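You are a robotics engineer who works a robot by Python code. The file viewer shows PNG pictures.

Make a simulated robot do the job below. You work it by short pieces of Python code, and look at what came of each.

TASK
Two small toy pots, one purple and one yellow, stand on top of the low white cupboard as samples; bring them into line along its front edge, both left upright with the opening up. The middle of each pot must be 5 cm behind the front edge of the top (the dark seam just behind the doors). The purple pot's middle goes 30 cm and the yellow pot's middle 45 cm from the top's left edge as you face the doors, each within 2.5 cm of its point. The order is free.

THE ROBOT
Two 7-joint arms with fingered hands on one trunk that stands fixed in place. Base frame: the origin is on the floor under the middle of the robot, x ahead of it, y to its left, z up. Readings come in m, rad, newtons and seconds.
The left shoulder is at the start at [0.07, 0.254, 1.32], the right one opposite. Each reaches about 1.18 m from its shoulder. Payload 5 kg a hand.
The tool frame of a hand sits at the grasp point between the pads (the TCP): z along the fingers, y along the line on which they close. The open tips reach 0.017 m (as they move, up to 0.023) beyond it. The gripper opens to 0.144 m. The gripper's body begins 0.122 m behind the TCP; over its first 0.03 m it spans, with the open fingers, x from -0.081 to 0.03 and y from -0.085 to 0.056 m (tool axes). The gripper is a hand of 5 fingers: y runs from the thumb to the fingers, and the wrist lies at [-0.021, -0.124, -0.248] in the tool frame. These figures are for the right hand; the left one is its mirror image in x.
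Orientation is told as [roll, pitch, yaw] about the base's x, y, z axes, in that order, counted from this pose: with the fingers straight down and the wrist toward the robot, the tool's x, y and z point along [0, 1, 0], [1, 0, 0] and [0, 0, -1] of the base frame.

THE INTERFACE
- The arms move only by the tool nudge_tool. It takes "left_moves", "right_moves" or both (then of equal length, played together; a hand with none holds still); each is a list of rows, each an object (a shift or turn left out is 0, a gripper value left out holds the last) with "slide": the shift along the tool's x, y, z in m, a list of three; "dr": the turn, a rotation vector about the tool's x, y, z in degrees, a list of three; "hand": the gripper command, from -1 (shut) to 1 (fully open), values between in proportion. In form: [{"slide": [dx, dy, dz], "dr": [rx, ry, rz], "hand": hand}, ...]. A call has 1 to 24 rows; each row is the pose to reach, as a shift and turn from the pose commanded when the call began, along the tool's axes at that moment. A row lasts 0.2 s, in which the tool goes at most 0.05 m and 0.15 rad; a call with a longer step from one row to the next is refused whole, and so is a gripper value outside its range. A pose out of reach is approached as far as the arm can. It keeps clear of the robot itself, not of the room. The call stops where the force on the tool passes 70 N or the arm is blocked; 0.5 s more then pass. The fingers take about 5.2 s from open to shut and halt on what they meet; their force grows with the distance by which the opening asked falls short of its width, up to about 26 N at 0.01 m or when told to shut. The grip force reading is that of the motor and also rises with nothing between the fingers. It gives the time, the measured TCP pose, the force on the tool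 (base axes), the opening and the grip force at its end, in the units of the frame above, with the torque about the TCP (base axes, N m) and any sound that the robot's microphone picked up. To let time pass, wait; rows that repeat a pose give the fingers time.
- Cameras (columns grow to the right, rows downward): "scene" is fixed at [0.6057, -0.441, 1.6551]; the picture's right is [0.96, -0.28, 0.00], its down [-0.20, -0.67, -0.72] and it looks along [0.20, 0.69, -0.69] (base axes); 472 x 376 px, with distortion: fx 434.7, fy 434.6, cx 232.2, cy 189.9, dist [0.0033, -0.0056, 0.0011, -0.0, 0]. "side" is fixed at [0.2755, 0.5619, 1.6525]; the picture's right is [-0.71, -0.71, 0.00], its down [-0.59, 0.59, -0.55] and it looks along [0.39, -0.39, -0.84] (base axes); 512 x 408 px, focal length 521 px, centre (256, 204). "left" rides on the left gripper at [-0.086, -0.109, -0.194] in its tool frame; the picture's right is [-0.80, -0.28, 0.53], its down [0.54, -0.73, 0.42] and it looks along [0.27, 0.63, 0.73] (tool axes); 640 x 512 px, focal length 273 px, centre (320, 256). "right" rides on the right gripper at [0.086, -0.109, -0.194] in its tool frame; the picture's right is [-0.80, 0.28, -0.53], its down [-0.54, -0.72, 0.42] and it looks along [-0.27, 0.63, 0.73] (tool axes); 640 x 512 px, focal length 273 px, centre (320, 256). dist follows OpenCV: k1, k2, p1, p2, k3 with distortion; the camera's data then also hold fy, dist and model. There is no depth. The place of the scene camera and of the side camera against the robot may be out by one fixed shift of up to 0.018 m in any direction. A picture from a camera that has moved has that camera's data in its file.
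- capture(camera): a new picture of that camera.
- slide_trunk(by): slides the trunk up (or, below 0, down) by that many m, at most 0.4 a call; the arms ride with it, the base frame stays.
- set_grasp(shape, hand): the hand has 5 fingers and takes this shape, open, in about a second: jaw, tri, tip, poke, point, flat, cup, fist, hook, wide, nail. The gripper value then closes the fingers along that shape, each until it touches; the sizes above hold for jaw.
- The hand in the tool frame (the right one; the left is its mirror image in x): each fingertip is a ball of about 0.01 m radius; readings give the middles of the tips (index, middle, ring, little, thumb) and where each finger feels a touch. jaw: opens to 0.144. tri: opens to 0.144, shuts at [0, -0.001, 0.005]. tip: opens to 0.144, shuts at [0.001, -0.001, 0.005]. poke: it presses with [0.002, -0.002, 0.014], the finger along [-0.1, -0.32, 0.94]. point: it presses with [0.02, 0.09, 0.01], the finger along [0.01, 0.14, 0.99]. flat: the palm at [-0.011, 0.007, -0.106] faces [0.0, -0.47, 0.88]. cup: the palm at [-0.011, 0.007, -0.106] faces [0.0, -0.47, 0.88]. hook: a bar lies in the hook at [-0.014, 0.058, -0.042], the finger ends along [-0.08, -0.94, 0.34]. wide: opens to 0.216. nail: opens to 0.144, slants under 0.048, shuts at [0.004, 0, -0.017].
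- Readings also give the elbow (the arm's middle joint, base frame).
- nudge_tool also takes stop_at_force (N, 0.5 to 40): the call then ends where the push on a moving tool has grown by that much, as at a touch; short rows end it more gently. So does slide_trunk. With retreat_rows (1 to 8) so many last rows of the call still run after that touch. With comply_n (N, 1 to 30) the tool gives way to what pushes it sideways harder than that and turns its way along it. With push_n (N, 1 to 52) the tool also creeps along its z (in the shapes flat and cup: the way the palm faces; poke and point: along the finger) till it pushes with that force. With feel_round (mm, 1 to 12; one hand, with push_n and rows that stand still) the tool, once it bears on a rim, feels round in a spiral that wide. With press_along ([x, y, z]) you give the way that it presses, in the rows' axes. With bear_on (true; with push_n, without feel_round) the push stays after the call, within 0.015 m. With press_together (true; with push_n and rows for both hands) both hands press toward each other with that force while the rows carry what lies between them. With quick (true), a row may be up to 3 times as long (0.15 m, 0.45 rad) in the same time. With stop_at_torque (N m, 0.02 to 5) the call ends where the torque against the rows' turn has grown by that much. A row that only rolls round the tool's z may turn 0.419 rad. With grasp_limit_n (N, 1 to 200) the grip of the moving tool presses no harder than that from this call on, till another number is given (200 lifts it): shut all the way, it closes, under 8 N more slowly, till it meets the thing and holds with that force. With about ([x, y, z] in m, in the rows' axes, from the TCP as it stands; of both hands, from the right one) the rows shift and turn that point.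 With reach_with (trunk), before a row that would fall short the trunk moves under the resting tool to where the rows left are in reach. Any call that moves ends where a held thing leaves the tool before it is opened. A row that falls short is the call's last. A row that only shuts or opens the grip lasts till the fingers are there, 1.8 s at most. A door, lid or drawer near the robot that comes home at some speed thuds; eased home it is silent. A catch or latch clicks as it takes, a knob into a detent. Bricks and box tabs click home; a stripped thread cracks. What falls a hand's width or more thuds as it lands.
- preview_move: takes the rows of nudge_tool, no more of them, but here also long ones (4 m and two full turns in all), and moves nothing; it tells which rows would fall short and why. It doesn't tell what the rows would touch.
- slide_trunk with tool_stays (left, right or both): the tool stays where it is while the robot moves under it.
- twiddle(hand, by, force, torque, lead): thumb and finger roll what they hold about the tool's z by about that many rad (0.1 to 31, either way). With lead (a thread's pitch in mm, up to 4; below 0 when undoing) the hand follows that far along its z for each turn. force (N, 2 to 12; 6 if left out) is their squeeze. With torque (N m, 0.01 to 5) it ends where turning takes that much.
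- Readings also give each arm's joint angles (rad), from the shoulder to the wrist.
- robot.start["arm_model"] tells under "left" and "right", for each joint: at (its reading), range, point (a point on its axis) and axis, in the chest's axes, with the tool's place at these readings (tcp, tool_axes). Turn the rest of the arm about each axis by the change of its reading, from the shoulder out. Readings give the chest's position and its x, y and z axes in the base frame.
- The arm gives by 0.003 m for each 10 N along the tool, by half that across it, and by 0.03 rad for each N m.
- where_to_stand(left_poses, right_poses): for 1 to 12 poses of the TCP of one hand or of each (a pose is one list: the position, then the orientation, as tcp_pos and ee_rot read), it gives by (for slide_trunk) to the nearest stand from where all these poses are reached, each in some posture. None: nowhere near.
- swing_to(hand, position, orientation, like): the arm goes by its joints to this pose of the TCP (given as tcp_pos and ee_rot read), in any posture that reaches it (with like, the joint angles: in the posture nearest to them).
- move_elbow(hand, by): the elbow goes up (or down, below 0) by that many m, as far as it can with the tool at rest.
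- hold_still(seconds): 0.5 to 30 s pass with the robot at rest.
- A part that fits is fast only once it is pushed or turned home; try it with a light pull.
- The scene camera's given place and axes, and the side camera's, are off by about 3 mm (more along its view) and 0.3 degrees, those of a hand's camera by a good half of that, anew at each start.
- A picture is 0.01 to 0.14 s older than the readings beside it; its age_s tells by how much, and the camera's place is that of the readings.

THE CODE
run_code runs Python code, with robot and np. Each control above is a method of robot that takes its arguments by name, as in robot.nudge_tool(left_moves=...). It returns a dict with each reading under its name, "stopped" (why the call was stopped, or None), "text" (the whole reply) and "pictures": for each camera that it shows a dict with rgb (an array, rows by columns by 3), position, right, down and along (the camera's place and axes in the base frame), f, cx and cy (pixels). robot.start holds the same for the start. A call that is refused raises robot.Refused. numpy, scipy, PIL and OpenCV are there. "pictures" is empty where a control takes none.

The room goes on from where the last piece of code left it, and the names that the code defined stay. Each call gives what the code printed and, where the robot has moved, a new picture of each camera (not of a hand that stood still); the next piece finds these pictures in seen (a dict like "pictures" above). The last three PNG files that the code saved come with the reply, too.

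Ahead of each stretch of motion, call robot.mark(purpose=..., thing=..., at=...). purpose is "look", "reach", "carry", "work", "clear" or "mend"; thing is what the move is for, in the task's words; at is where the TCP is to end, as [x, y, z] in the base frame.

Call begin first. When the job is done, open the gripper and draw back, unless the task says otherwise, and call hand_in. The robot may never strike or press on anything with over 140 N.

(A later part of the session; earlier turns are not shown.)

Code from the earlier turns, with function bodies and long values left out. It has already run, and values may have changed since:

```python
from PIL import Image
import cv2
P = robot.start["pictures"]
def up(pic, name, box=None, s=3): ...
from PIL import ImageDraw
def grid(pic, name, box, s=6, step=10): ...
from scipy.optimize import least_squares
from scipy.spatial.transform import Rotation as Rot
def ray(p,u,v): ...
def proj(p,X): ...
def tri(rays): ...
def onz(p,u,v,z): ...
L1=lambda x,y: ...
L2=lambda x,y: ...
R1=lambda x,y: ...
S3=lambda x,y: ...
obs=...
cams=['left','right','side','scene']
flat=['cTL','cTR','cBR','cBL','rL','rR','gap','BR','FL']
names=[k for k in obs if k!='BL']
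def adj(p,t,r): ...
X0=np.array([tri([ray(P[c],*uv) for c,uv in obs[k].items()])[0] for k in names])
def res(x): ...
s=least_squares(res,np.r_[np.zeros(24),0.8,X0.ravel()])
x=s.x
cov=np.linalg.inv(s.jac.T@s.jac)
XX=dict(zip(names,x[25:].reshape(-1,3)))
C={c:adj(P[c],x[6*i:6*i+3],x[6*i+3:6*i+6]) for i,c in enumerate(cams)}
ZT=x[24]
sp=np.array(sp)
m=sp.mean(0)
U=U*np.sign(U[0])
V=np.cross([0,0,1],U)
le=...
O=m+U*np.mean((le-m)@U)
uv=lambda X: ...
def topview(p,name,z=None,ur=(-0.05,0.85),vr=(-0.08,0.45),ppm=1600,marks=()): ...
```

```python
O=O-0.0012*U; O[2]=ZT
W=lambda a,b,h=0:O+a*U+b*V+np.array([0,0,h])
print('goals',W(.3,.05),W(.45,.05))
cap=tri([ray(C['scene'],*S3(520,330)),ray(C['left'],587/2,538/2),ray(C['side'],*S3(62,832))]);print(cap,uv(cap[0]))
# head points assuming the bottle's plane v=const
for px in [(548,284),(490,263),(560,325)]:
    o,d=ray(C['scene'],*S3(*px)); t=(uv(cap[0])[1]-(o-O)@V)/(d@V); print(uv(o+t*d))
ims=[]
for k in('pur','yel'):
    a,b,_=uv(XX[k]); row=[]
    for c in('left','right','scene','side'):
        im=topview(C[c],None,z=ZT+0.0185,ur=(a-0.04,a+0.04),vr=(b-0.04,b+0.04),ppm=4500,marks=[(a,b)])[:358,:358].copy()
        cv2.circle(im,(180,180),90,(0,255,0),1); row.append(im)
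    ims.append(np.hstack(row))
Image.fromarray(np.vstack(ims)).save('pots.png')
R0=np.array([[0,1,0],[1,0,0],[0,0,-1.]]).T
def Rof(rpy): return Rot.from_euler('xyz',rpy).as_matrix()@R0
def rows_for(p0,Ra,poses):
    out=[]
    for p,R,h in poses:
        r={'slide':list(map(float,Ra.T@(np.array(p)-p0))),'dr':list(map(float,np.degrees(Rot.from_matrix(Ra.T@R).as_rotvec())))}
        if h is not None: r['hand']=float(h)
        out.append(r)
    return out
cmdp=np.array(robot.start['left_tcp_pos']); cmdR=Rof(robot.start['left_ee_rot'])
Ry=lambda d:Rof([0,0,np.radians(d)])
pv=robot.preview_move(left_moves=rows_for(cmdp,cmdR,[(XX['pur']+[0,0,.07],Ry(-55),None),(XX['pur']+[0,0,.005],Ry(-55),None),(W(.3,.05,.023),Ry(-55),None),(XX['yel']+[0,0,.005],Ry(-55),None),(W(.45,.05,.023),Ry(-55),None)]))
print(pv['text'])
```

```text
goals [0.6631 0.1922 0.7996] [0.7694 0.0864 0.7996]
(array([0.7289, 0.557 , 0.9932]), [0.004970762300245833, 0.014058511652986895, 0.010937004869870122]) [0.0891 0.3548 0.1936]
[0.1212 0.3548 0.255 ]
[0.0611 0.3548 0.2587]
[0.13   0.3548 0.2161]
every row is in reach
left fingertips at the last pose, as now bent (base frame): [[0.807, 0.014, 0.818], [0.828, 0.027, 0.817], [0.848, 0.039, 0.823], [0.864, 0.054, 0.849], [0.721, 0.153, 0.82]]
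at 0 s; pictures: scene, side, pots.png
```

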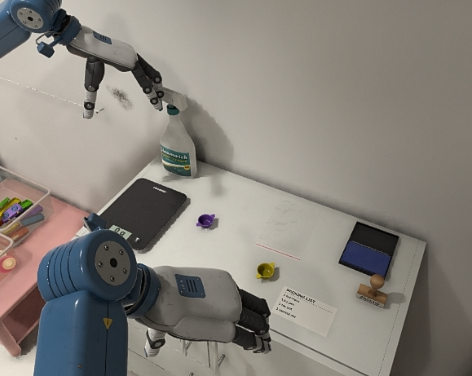

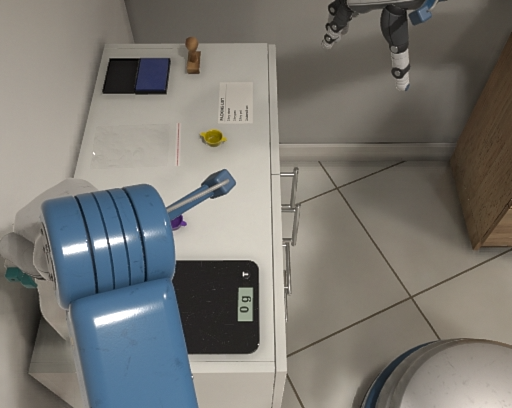

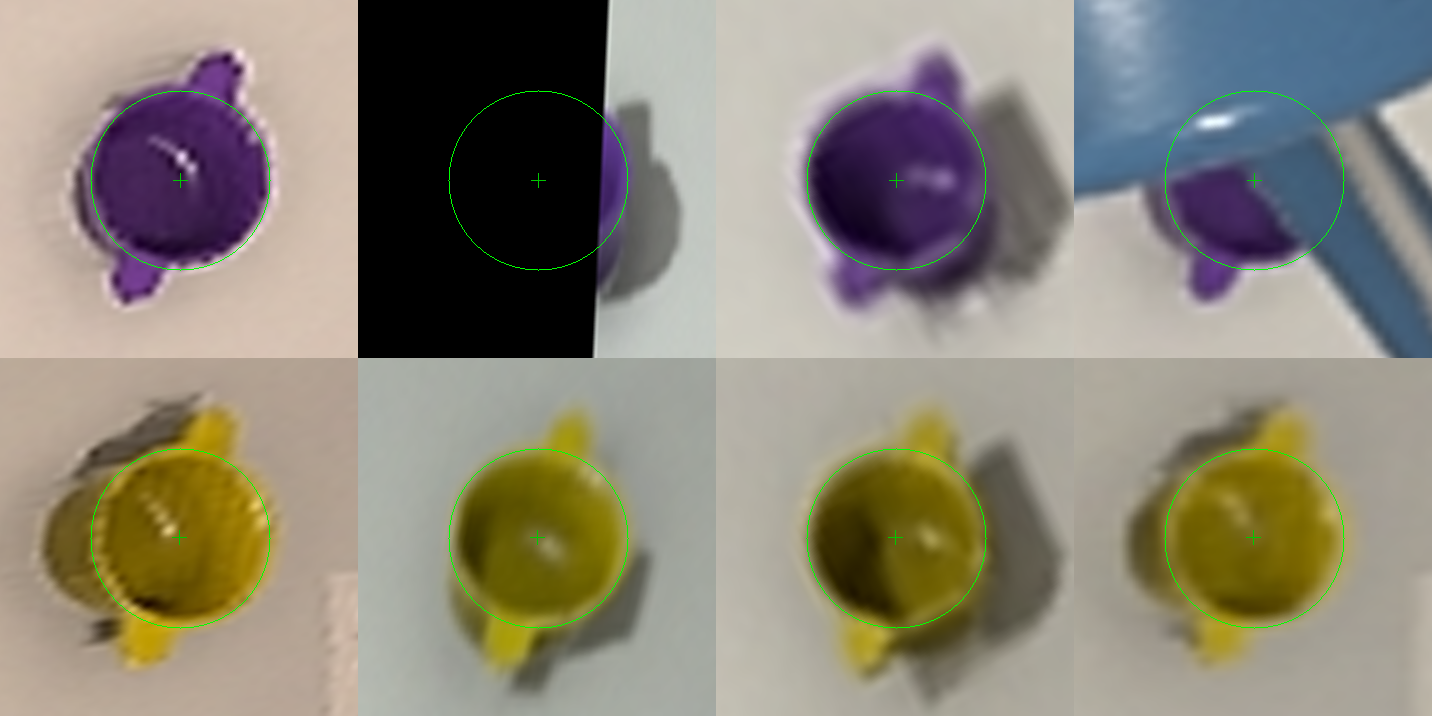

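```python
from scipy.spatial.transform import Slerp
hv=lambda w: w/0.072-1
def bez(pts,t):
    pts=[np.array(p,float) for p in pts]
    while len(pts)>1: pts=[a*(1-t)+b*t for a,b in zip(pts,pts[1:])]
    return pts[0]
def plan(pts,R1,n,hand=None):
    ts=np.linspace(0,1,400); c=np.array([bez([cmdp]+list(pts),t) for t in ts])
    L=np.r_[0,np.cumsum(np.linalg.norm(np.diff(c,axis=0),axis=1))]
    sl=Slerp([0,1],Rot.from_matrix([cmdR,R1])); out=[]
    for i in range(1,n+1):
        s=(1-np.cos(np.pi*i/n))/2
        p=np.array([np.interp(s*L[-1],L,c[:,j]) for j in range(3)])
        out.append((p,sl(min(1,s)).as_matrix(),hand))
    return out
def show(r):
    print(r['stopped'])
    for l in r['text'].split('\n'):
        if not l.startswith('right_') and not l.startswith('chest a'): print(l)
def go(poses,**kw):
    global cmdp,cmdR,last
    r=robot.nudge_tool(left_moves=rows_for(cmdp,cmdR,poses),**kw); last=r
    if r['stopped'] is None: cmdp,cmdR=np.array(poses[-1][0]),poses[-1][1]
    else: cmdp=np.array(r['left_tcp_pos']); cmdR=Rof(r['left_ee_rot'])
    show(r); return r
pur=XX['pur'].copy()+0.0005*V-0.0005*U; yel=XX['yel'].copy()
hov=np.array([pur[0],pur[1],ZT+0.065])
robot.mark(purpose='reach',thing='purple toy pot',at=[float(pur[0]),float(pur[1]),float(ZT+0.023)])
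r=robot.set_grasp(shape='tri',hand='left'); show(r)
ps=plan([[0.68,0.36,1.05],hov+[0,0,0.08],hov],Ry(-58),16,hv(0.068))
pv=robot.preview_move(left_moves=rows_for(cmdp,cmdR,ps)); print(pv['text'])
if 'every row is in reach' in pv['text']: r=go(ps)
print(cmdp)
```

```text
None
t: 0.9
left_tcp_pos: [0.5983, 0.4848, 1.0765]
left_ee_rot: [-0.002, 0.002, 0.002]
left_force: [0.1, 0.4, 0.2]
left_torque: [0.02, 0.02, 0.01]
left_grip_width: 0.1421
left_gripper_force: 0.1
left_shape: tri
left_fingertips: [[-0.0123, 0.0816, 0.0048], [0.0119, 0.0813, 0.0065], [0.0365, -0.0097, -0.0751], [0.0519, -0.0134, -0.0802], [-0.0004, -0.083, 0.0028]]
left_joint angles: [0.126, 1.084, 0.201, 2.204, 1.014, -1.539, 0.466]
left_elbow: [0.1315, 0.6731, 1.1135]
trunk travel left (down, up): [-0.418, 0.522]
chest position: [0.0057, 0.0017, 1.3195]
every row is in reach
left fingertips at the last pose, as now bent (base frame): [[0.777, 0.228, 0.86], [0.797, 0.24, 0.859], [0.769, 0.331, 0.941], [0.781, 0.342, 0.945], [0.7, 0.374, 0.862]]
None
t: 5.2
left_tcp_pos: [0.7441, 0.3031, 0.8674]
left_ee_rot: [-0.001, 0.0, -1.009]
left_force: [-0.3, -0.8, -0.4]
left_torque: [-0.01, -0.02, 0.0]
left_grip_width: 0.0671
left_gripper_force: 0.0
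left_shape: tri
left_fingertips: [[-0.0125, 0.0439, 0.0071], [0.0126, 0.0437, 0.0055], [0.036, -0.0099, -0.0779], [0.0514, -0.0116, -0.0876], [-0.0003, -0.0449, 0.0043]]
left_joint angles: [0.553, 0.723, -0.45, 1.621, 1.239, -1.3, -0.632]
left_elbow: [0.2873, 0.5506, 1.0319]
left joints allow a turn about the tool's z of: [2.618, -2.793]
trunk travel left (down, up): [-0.418, 0.522]
chest position: [0.0071, 0.0011, 1.3205]
[0.7448 0.3046 0.8646]
at 5 s; pictures: scene, left, side
```

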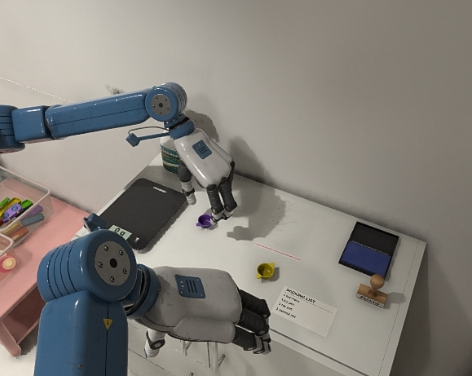

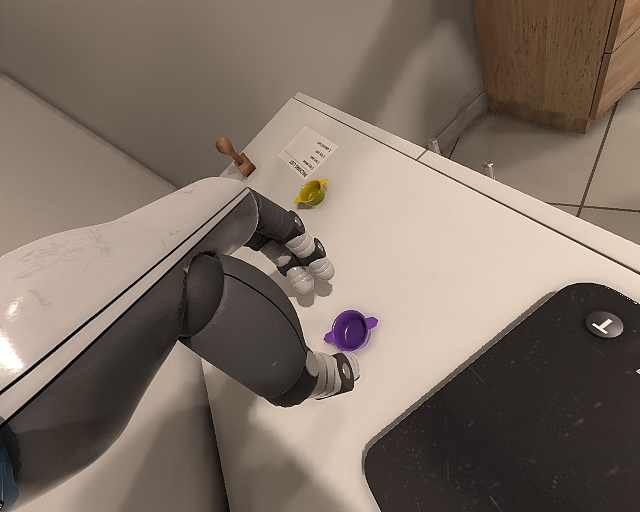

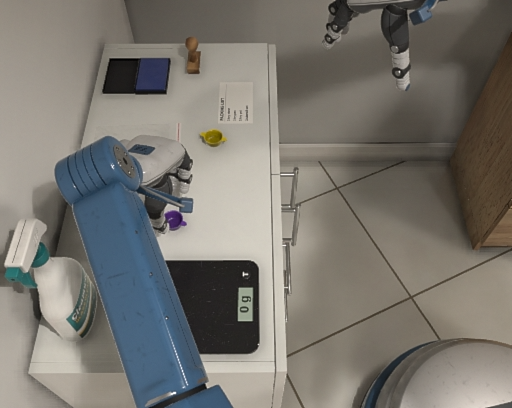

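```python
c=robot.capture(camera='left'); print(c['text']); pl=c['pictures']['left']
up(pl,'l.png',box=(260,110,460,410),s=4)
ims=[]
for X in(pur,yel):
    a,b,_=uv(X)
    im=topview(pl,None,z=ZT+0.0185,ur=(a-0.04,a+0.04),vr=(b-0.04,b+0.04),ppm=6000,marks=[(a,b)])[:478,:478].copy()
    cv2.circle(im,(240,240),120,(0,255,0),1); ims.append(im)
Image.fromarray(np.hstack(ims)).save('pots.png')
topview(pl,'t.png',marks=[tuple(uv(XX[k])[:2]) for k in flat]);
```

```text
taken
at 5 s; pictures: l.png, pots.png, t.png
```

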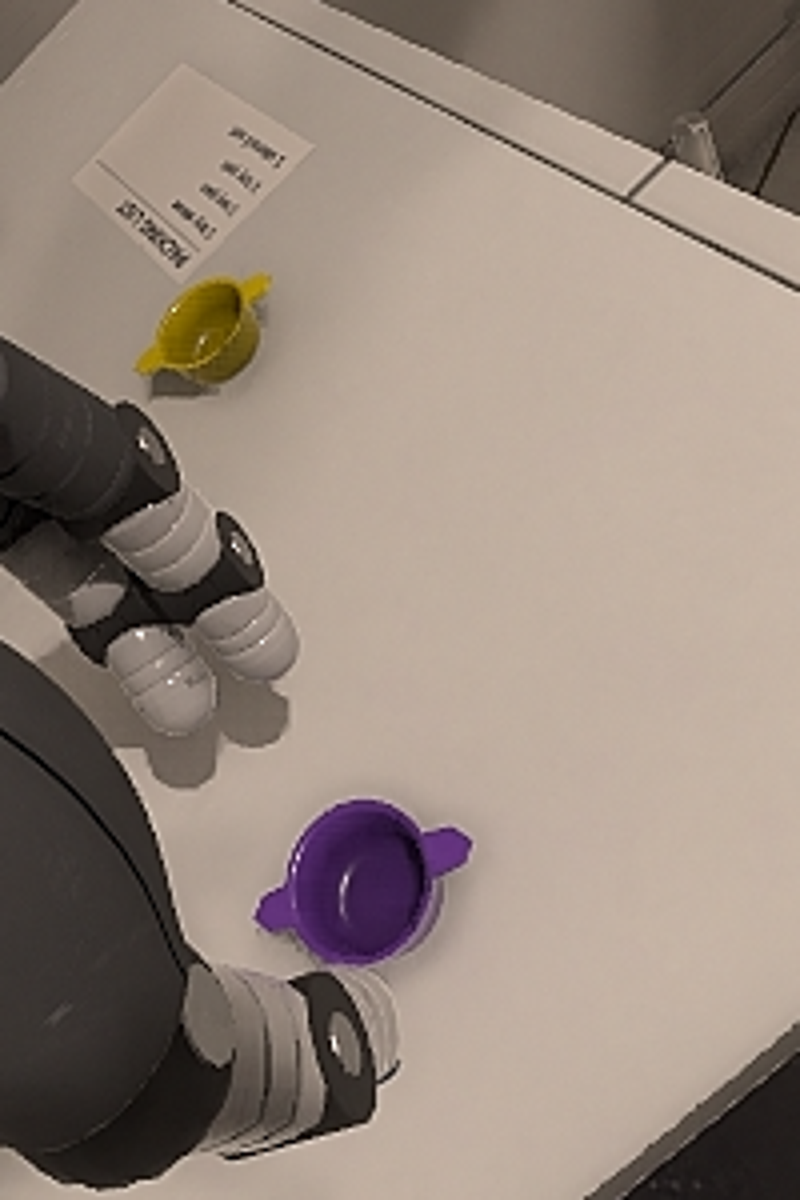

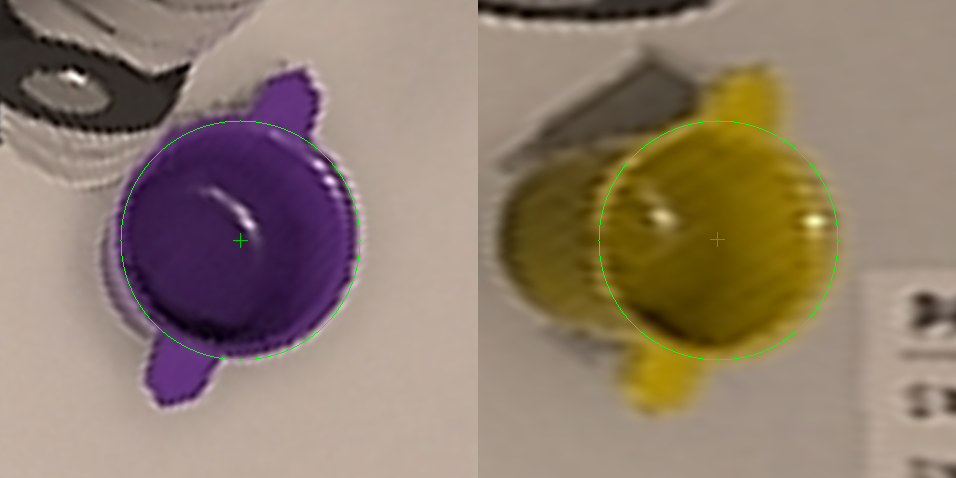

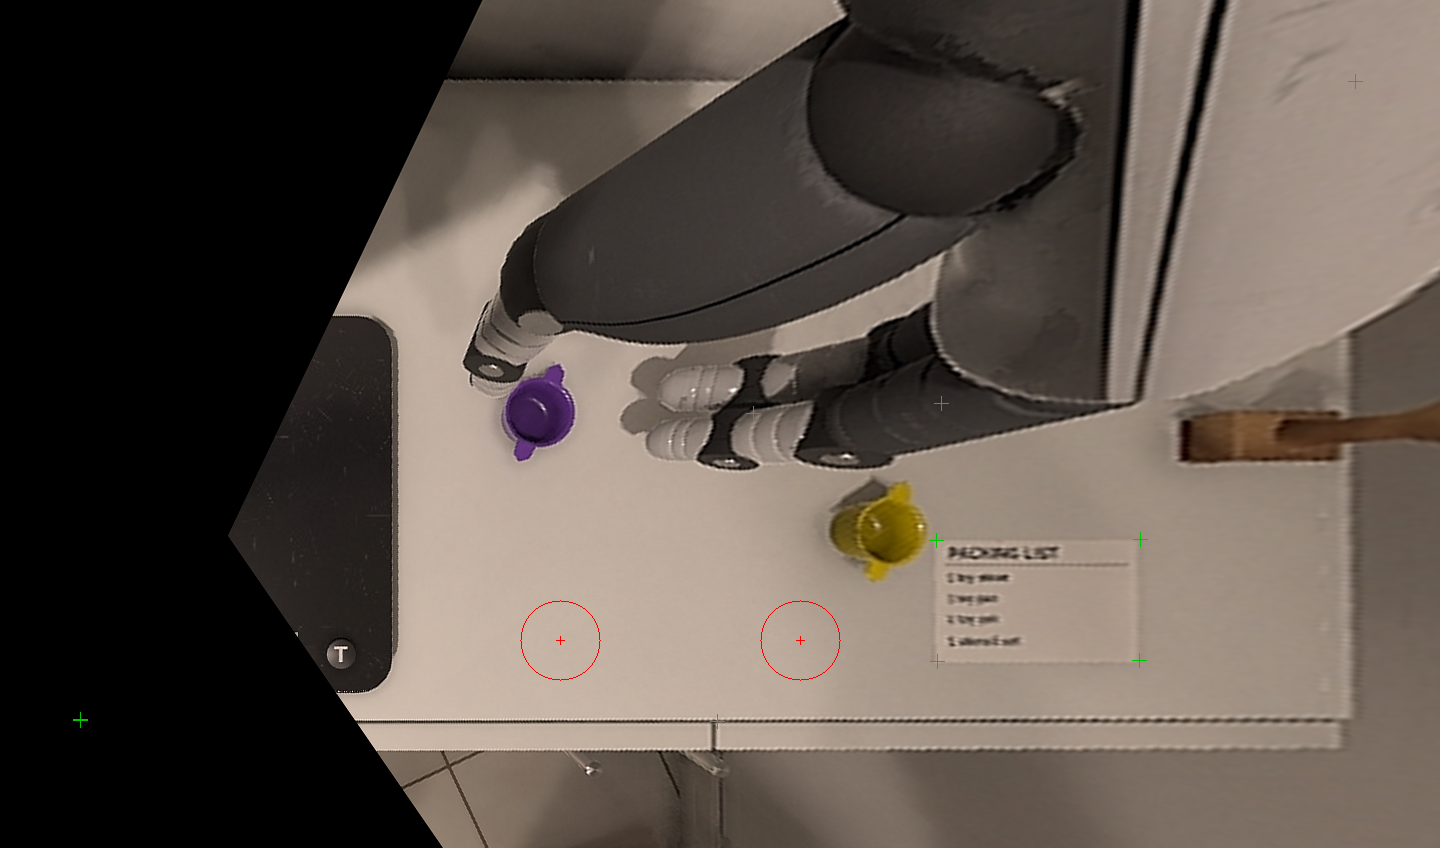

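```python
off=np.array(last['left_tcp_pos'])-cmdp; print(off)
g=np.array([pur[0],pur[1],ZT+0.0195])
robot.mark(purpose='reach',thing='purple toy pot',at=list(map(float,g)))
r=go(plan([g-0.7*off],Ry(-60),6,hv(0.058)),stop_at_force=4)
```

```text
[-0.0007 -0.0015  0.0028]
None
t: 7.8
left_tcp_pos: [0.7439, 0.3029, 0.8175]
left_ee_rot: [-0.004, 0.001, -1.05]
left_force: [0.3, 0.9, -0.1]
left_torque: [-0.01, 0.01, -0.02]
left_grip_width: 0.0588
left_gripper_force: 0.0
left_shape: tri
left_fingertips: [[-0.0121, 0.0392, 0.0061], [0.0126, 0.0387, 0.0047], [0.0353, -0.0102, -0.0792], [0.051, -0.0118, -0.087], [-0.0006, -0.0402, 0.004]]
left_touch: [[-0.0183, 0.0407, 0.0174], -, -, -, -]
left_joint angles: [0.527, 0.696, -0.471, 1.543, 1.248, -1.257, -0.738]
left_elbow: [0.2835, 0.5422, 1.0153]
left joints allow a turn about the tool's z of: [2.443, -2.967]
trunk travel left (down, up): [-0.418, 0.522]
chest position: [0.0072, 0.001, 1.3205]
at 8 s; pictures: scene, left, side
```

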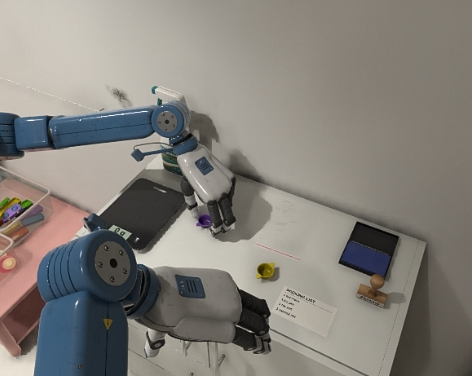

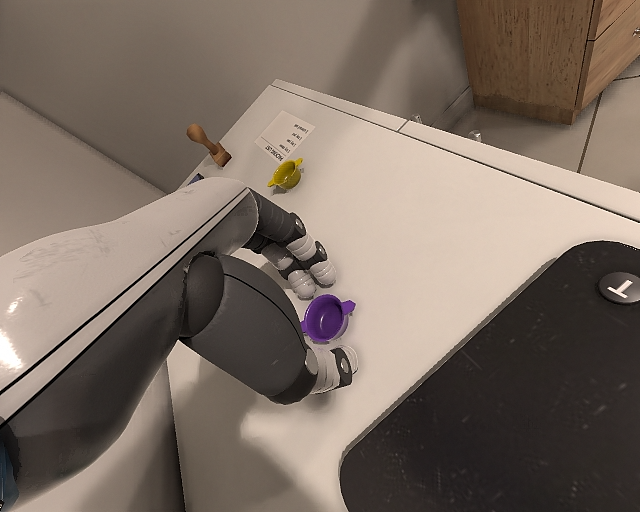

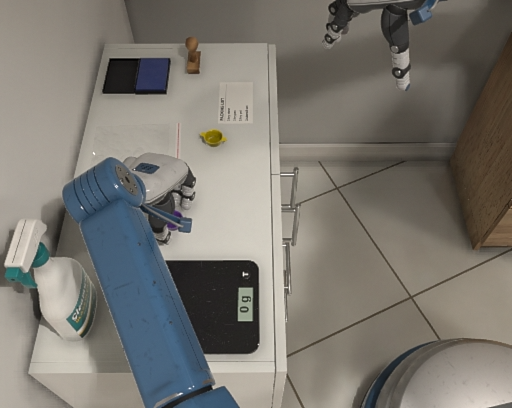

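```python
g2=cmdp+[0,0,0.0016]
r=go([(g2,cmdR,-1),(g2,cmdR,-1),(g2,cmdR,-1),(g2,cmdR,-1),(g2,cmdR,-1)],grasp_limit_n=6)
pl=robot.capture(camera='left')['pictures']['left']; up(pl,'l.png',box=(260,240,400,410),s=6)
```

```text
None
t: 9.2
left_tcp_pos: [0.7439, 0.3035, 0.8193]
left_ee_rot: [-0.002, 0.002, -1.05]
left_force: [-0.6, 0.0, 0.2]
left_mean force: [-0.12, -0.14, 0.13]
left_torque: [0.02, -0.01, -0.02]
left_grip_width: 0.027
left_gripper_force: 3.4
left_shape: tri
left_fingertips: [[-0.0123, 0.0216, 0.006], [0.0132, 0.0244, 0.0055], [0.0353, -0.0102, -0.0792], [0.051, -0.0118, -0.087], [-0.0005, -0.0286, 0.005]]
left_touch: [[-0.0083, 0.0127, 0.0035], [0.0108, 0.0157, 0.0042], -, -, [0.0018, -0.0198, 0.0023]]
left_joint angles: [0.527, 0.696, -0.471, 1.546, 1.246, -1.258, -0.735]
left_elbow: [0.2823, 0.5435, 1.0164]
left joints allow a turn about the tool's z of: [2.443, -2.967]
trunk travel left (down, up): [-0.418, 0.522]
chest position: [0.0071, 0.001, 1.3205]
at 9 s; pictures: scene, left, side, l.png
```

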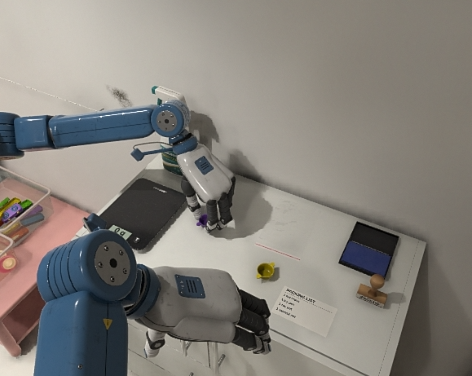

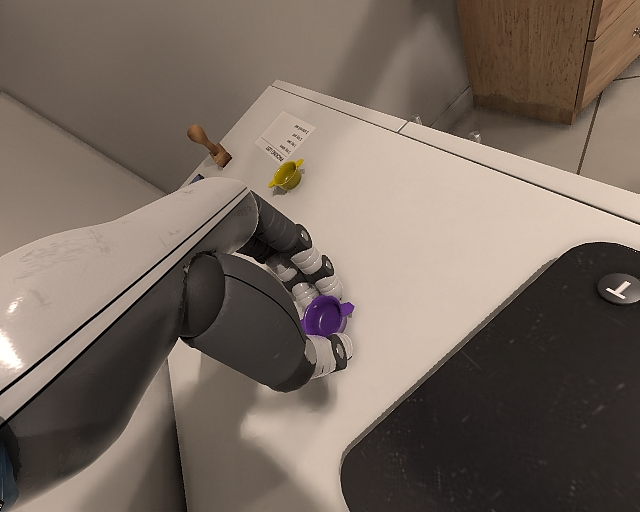

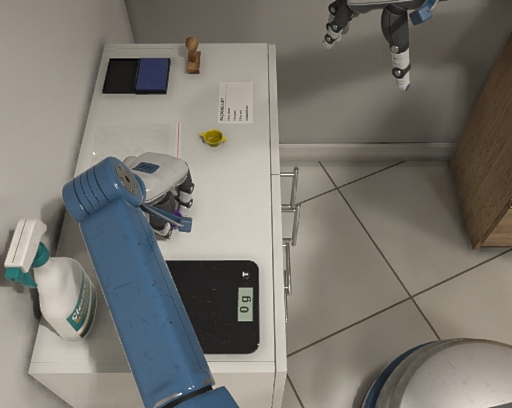

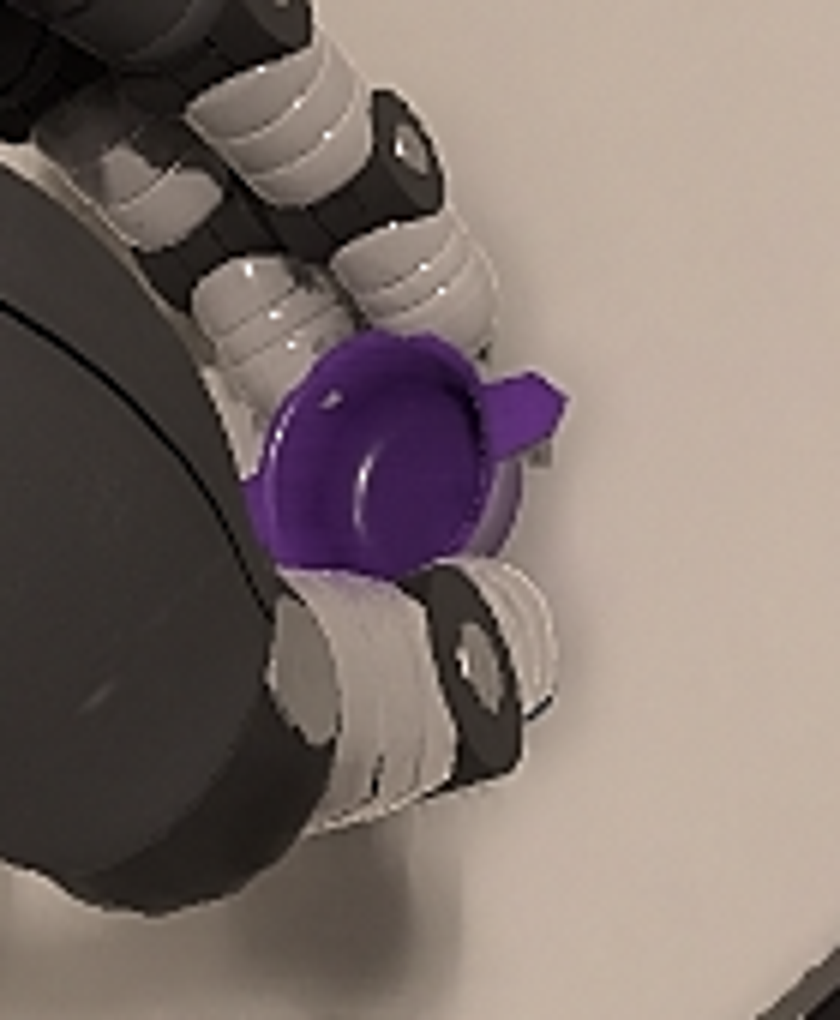

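```python
def centre_in_tool(r):
    t=np.array(r['left_fingertips'])[[0,1,4],:2]
    A=2*(t[1:]-t[0]); b=(t[1:]**2).sum(1)-(t[0]**2).sum(); c=np.linalg.solve(A,b)
    return np.r_[c,0], np.linalg.norm(t[0]-c)
ct,rad=centre_in_tool(last); print(ct,rad)
zg=last['left_tcp_pos'][2]
off=np.array(last['left_tcp_pos'])-cmdp; print(off)
goal=W(.3,.05)-cmdR@ct; goal[2]=zg
robot.mark(purpose='carry',thing='purple toy pot',at=list(map(float,goal)))
e=goal-off+[0,0,0.010]
r=go(plan([cmdp+[0,0,0.06],e+[0,0,0.05],e],cmdR,11,None))
pl=robot.capture(camera='left')['pictures']['left']; up(pl,'l.png',box=(260,240,400,410),s=6)
```

```text
[ 0.0031 -0.0013  0.    ] 0.02757430419498699
[-0.0014 -0.0021  0.0005]
None
t: 11.8
left_tcp_pos: [0.6613, 0.1915, 0.8286]
left_ee_rot: [0.001, 0.001, -1.05]
left_force: [-0.6, -0.2, 0.3]
left_torque: [0.02, 0.0, -0.02]
left_grip_width: 0.0279
left_gripper_force: 6.4
left_shape: tri
left_fingertips: [[-0.0121, 0.0196, 0.0065], [0.0133, 0.0242, 0.0048], [0.0351, -0.0061, -0.0932], [0.0523, -0.0079, -0.1002], [-0.0003, -0.0265, 0.0041]]
left_touch: [[-0.0074, 0.0123, 0.0042], [0.0109, 0.0157, 0.0038], -, -, [0.0025, -0.0184, 0.0021]]
left_joint angles: [0.419, 0.668, -0.522, 1.857, 1.073, -1.255, -0.449]
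left_elbow: [0.253, 0.5309, 0.9855]
left joints allow a turn about the tool's z of: [2.967, -2.269]
trunk travel left (down, up): [-0.418, 0.522]
chest position: [0.0076, 0.0003, 1.3201]
at 12 s; pictures: scene, left, side, l.png
```

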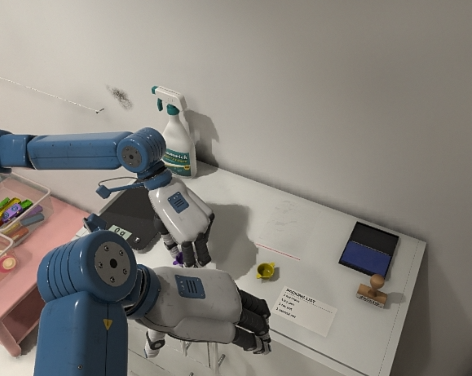

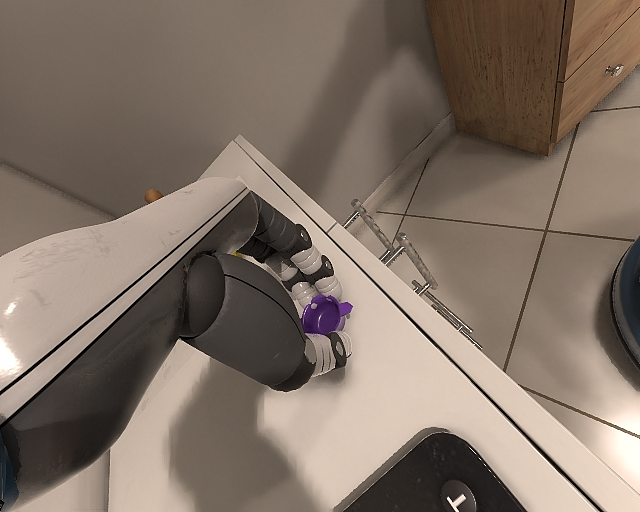

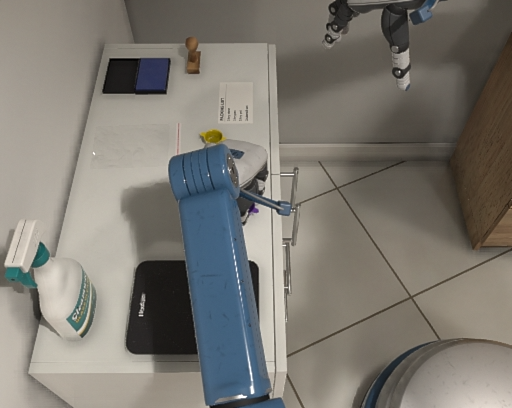

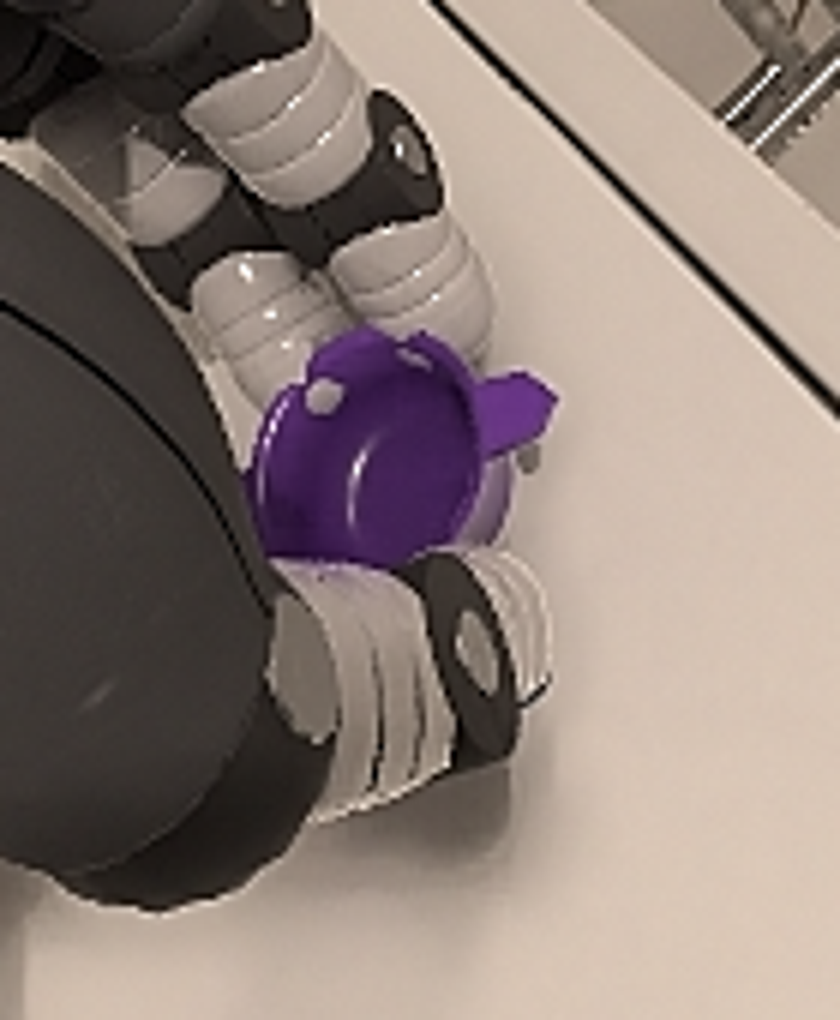

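```python
ct,rad=centre_in_tool(last); print(uv(np.array(last['left_tcp_pos'])+cmdR@ct))
dz=last['left_tcp_pos'][2]-(zg-0.0008)
r=go(plan([cmdp-[0,0,dz]],cmdR,4,None),stop_at_force=2.5)
print(r['left_tcp_pos'][2]-zg)
if r['left_tcp_pos'][2]-zg<0.0015:
    robot.mark(purpose='clear',thing='purple toy pot',at=list(map(float,r['left_tcp_pos'])))
    r=go([(cmdp,cmdR,hv(0.060))])
pl=robot.capture(camera='left')['pictures']['left']; up(pl,'l.png',box=(260,240,400,410),s=6)
```

```text
[0.2998 0.0529 0.029 ]
None
t: 13.3
left_tcp_pos: [0.6613, 0.1905, 0.8182]
left_ee_rot: [0.001, 0.001, -1.05]
left_force: [0.8, -0.2, 0.0]
left_torque: [-0.04, 0.02, 0.02]
left_grip_width: 0.0291
left_gripper_force: 5.7
left_shape: tri
left_fingertips: [[-0.0119, 0.0193, 0.0051], [0.0133, 0.0251, 0.0061], [0.0351, -0.0061, -0.0932], [0.0523, -0.0079, -0.1002], [0.0016, -0.0268, 0.004]]
left_touch: [[-0.0064, 0.0132, 0.003], [0.0111, 0.0165, 0.0032], -, -, [0.0022, -0.0184, 0.0026]]
left_joint angles: [0.412, 0.665, -0.527, 1.847, 1.068, -1.241, -0.457]
left_elbow: [0.2499, 0.5274, 0.983]
left joints allow a turn about the tool's z of: [2.967, -2.269]
trunk travel left (down, up): [-0.418, 0.522]
chest position: [0.0075, 0.0003, 1.3201]
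-0.0010999999999999899
None
t: 15.0
left_tcp_pos: [0.6614, 0.1906, 0.8182]
left_ee_rot: [0.001, 0.001, -1.05]
left_force: [-0.9, 0.0, -0.3]
left_mean force: [-0.02, -0.04, -0.07]
left_torque: [0.02, -0.01, 0.04]
left_grip_width: 0.0603
left_gripper_force: 0.0
left_shape: tri
left_fingertips: [[-0.0128, 0.0394, 0.0053], [0.0114, 0.0406, 0.0061], [0.035, -0.0094, -0.0791], [0.0512, -0.0114, -0.0889], [0.0002, -0.0424, 0.0042]]
left_joint angles: [0.412, 0.665, -0.527, 1.847, 1.068, -1.241, -0.459]
left_elbow: [0.2499, 0.5274, 0.983]
left joints allow a turn about the tool's z of: [2.967, -2.269]
trunk travel left (down, up): [-0.418, 0.522]
chest position: [0.0075, 0.0003, 1.3201]
at 15 s; pictures: scene, left, side, l.png
```

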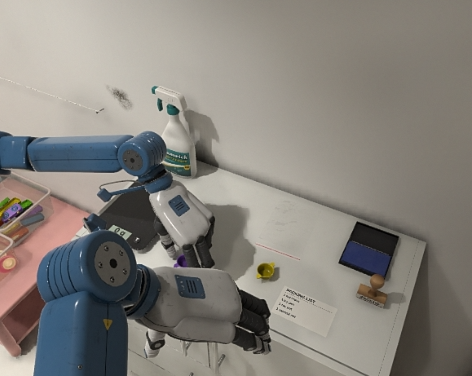

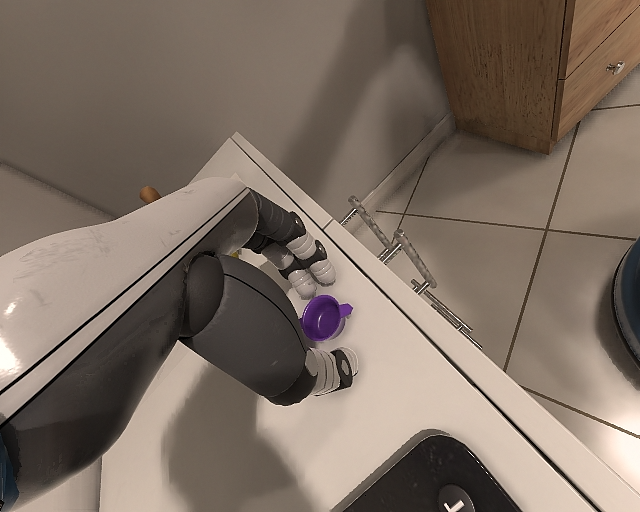

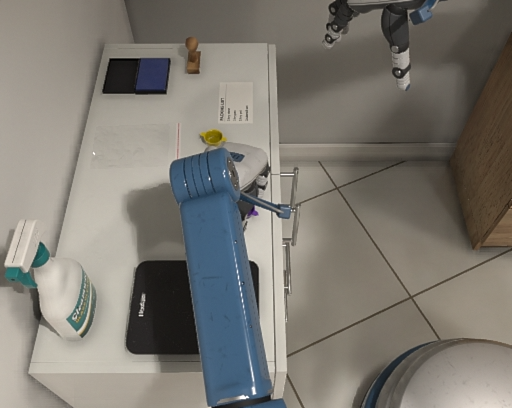

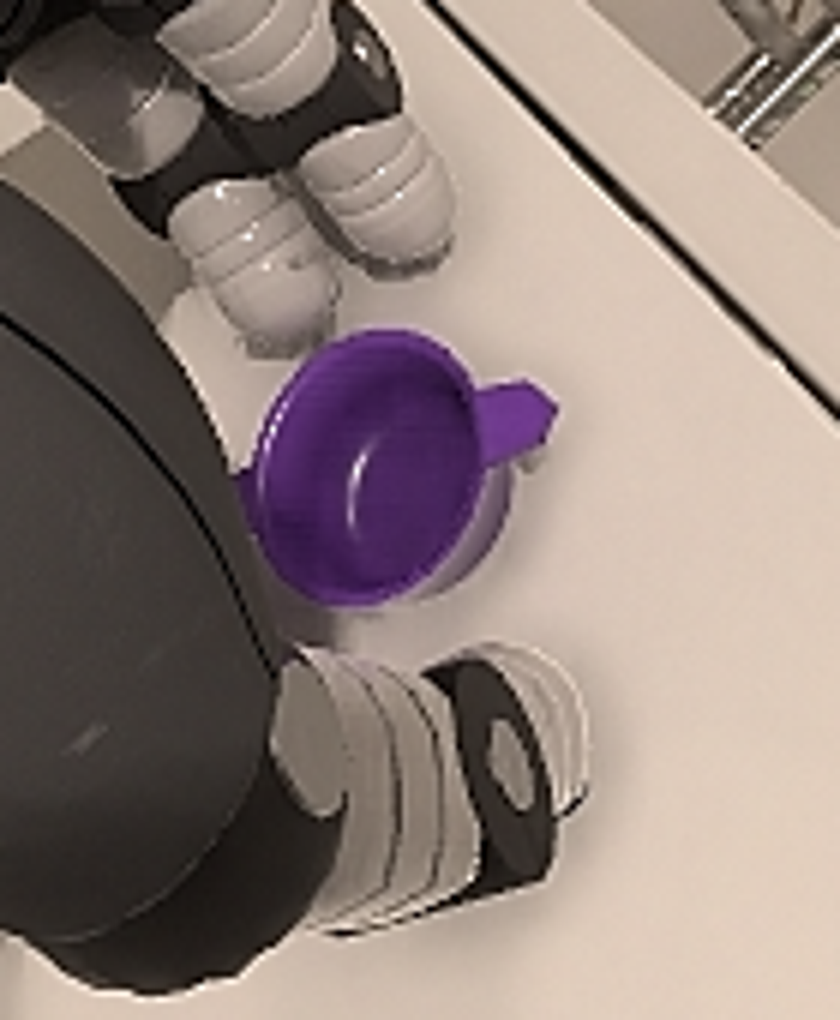

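```python
off=np.array(last['left_tcp_pos'])-cmdp; print(off)
g=np.array([yel[0],yel[1],ZT+0.0195])
hov=g-off+[0,0,0.028]
ps=plan([cmdp+[0,0,0.06],cmdp+[0,0,0.10],hov+[0,0,0.05],hov],Ry(-60),14,hv(0.062))
print(np.array([p for p,_,_ in ps])-cmdp)
ok=all(np.linalg.norm((p-cmdp)[:2])<0.006 or (p-cmdp)[2]>0.026 for p,_,_ in ps)
pv=robot.preview_move(left_moves=rows_for(cmdp,cmdR,ps)); print(ok,pv['text'])
if ok and 'every row is in reach' in pv['text']:
    robot.mark(purpose='reach',thing='yellow toy pot',at=list(map(float,g)))
    r=go(ps)
    pl=robot.capture(camera='left')['pictures']['left']
    topview(pl,'t.png',z=ZT+0.0185,ur=(0.22,0.58),vr=(-0.02,0.19),ppm=3500,marks=[tuple(uv(yel)[:2])]);
    print(np.array(r['left_tcp_pos'])-g)
```

```text
[-0.0011 -0.0011 -0.0005]
[[ 0.     -0.      0.0033]
 [ 0.0001 -0.0001  0.013 ]
 [ 0.0014 -0.0006  0.0285]
 [ 0.0077 -0.0034  0.0479]
 [ 0.0244 -0.0107  0.0643]
 [ 0.0484 -0.0212  0.0728]
 [ 0.0749 -0.0329  0.0751]
 [ 0.1015 -0.0446  0.0732]
 [ 0.1264 -0.0555  0.0681]
 [ 0.1481 -0.065   0.0606]
 [ 0.165  -0.0725  0.0513]
 [ 0.1755 -0.0771  0.0409]
 [ 0.1792 -0.0787  0.0322]
 [ 0.1795 -0.0789  0.0289]]
True every row is in reach
left fingertips at the last pose, as now bent (base frame): [[0.85, 0.07, 0.843], [0.871, 0.083, 0.842], [0.866, 0.137, 0.927], [0.88, 0.147, 0.937], [0.82, 0.148, 0.844]]
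None
t: 18.3
left_tcp_pos: [0.8402, 0.1099, 0.8487]
left_ee_rot: [0.001, 0.003, -1.05]
left_force: [0.2, 0.6, -1.0]
left_torque: [-0.06, 0.02, -0.04]
left_grip_width: 0.0625
left_gripper_force: 0.0
left_shape: tri
left_fingertips: [[-0.0132, 0.0412, 0.0049], [0.0122, 0.0412, 0.0064], [0.0349, -0.0099, -0.0784], [0.0521, -0.0111, -0.0887], [0.0002, -0.0424, 0.0042]]
left_joint angles: [0.78, 0.374, -0.637, 1.325, 1.047, -1.26, -0.585]
left_elbow: [0.4003, 0.4033, 1.0239]
left joints allow a turn about the tool's z of: [1.222, -2.793]
trunk travel left (down, up): [-0.418, 0.522]
chest position: [0.0077, -0.0006, 1.319]
[-0.0007 -0.0018  0.0296]
at 18 s; pictures: scene, left, side, t.png
```

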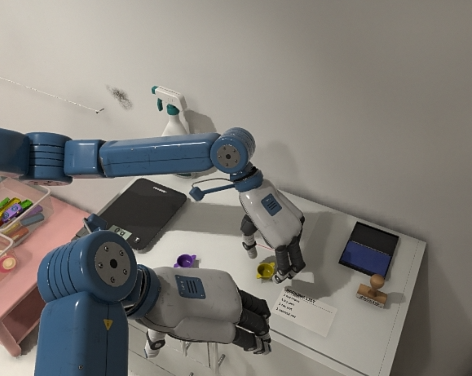

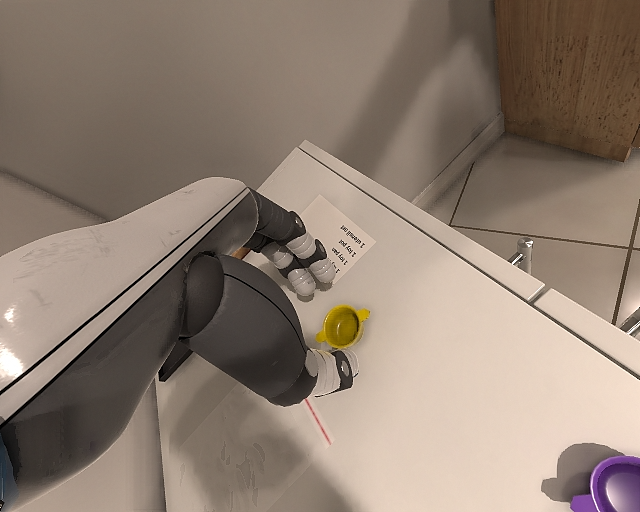

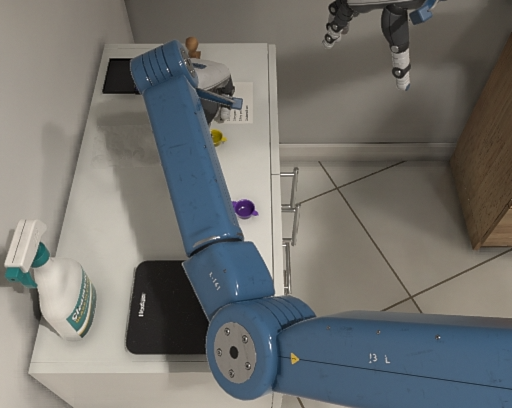

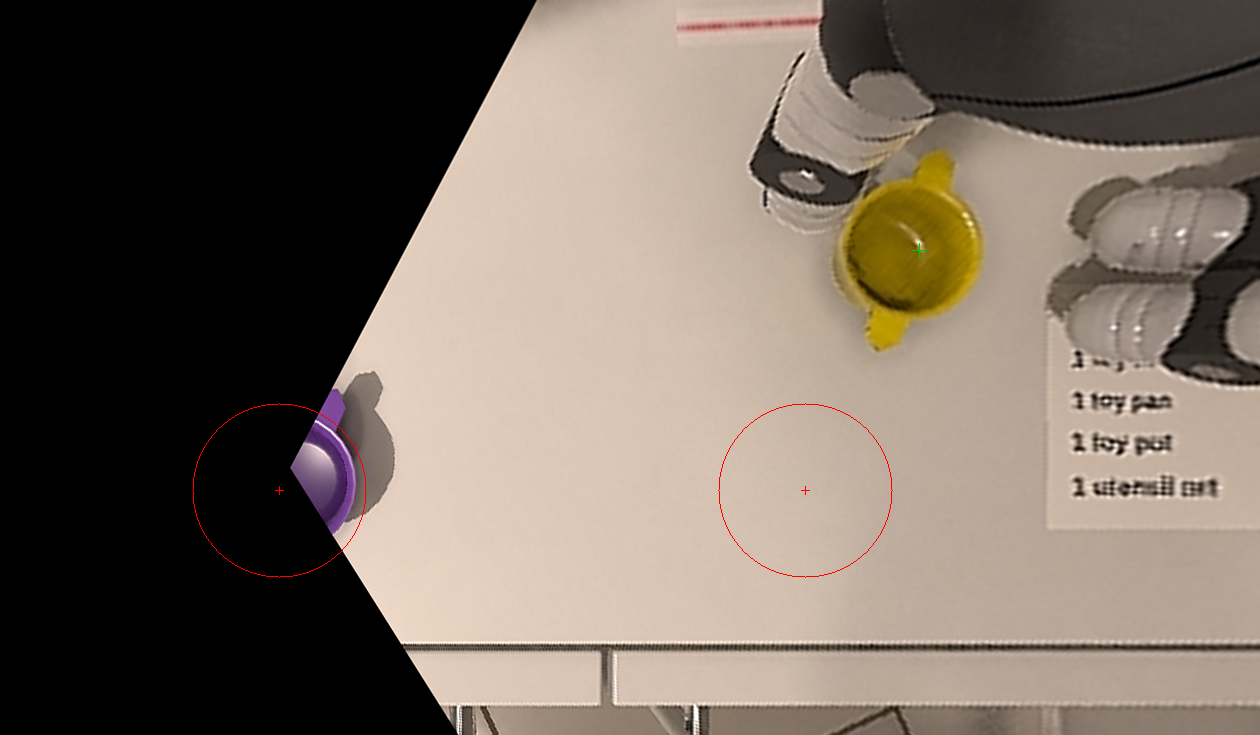

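```python
g=yel-0.0024*U+0.0004*V; g[2]=0.8194
robot.mark(purpose='reach',thing='yellow toy pot',at=list(map(float,g)))
r=go(plan([g+[0.0014,0.0022,0]],Ry(-60),5,hv(0.058)),stop_at_force=4)
print(np.array(r['left_tcp_pos'])-g)
if r['stopped'] is None and np.linalg.norm(np.array(r['left_tcp_pos'])-g)<0.003:
    r=go([(cmdp,cmdR,-1)]*5,grasp_limit_n=5)
pl=robot.capture(camera='left')['pictures']['left']; up(pl,'l.png',box=(260,240,400,410),s=6)
```

```text
None
t: 20.6
left_tcp_pos: [0.8384, 0.1155, 0.8197]
left_ee_rot: [0.001, 0.001, -1.05]
left_force: [0.3, 0.2, 0.1]
left_torque: [-0.02, -0.02, 0.01]
left_grip_width: 0.059
left_gripper_force: 0.0
left_shape: tri
left_fingertips: [[-0.0133, 0.039, 0.005], [0.0114, 0.0386, 0.0048], [0.0347, -0.0101, -0.0798], [0.0515, -0.0105, -0.0884], [0.0002, -0.0402, 0.0041]]
left_joint angles: [0.756, 0.372, -0.639, 1.293, 1.045, -1.222, -0.621]
left_elbow: [0.3958, 0.4021, 1.0144]
left joints allow a turn about the tool's z of: [1.222, -3.316]
trunk travel left (down, up): [-0.418, 0.522]
chest position: [0.0078, -0.0006, 1.319]
[-0.0011  0.0018  0.0003]
None
t: 23.3
left_tcp_pos: [0.8385, 0.1154, 0.8192]
left_ee_rot: [0.001, 0.001, -1.05]
left_force: [-0.4, -0.8, 0.6]
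left_mean force: [0.12, -0.1, -0.12]
left_torque: [0.01, -0.02, 0.04]
left_grip_width: 0.0274
left_gripper_force: 4.9
left_shape: tri
left_fingertips: [[-0.0122, 0.0238, 0.0062], [0.0126, 0.0194, 0.0058], [0.0365, -0.0082, -0.0911], [0.0522, -0.0077, -0.0981], [-0.0005, -0.0282, 0.0042]]
left_touch: [[-0.0094, 0.0162, 0.0032], [0.0091, 0.013, 0.002], -, -, [-0.0023, -0.0193, 0.0032]]
left_joint angles: [0.756, 0.37, -0.639, 1.292, 1.045, -1.222, -0.621]
left_elbow: [0.3958, 0.4021, 1.0144]
left joints allow a turn about the tool's z of: [1.222, -3.316]
trunk travel left (down, up): [-0.418, 0.522]
chest position: [0.0078, -0.0006, 1.319]
at 23 s; pictures: scene, left, side, l.png
```

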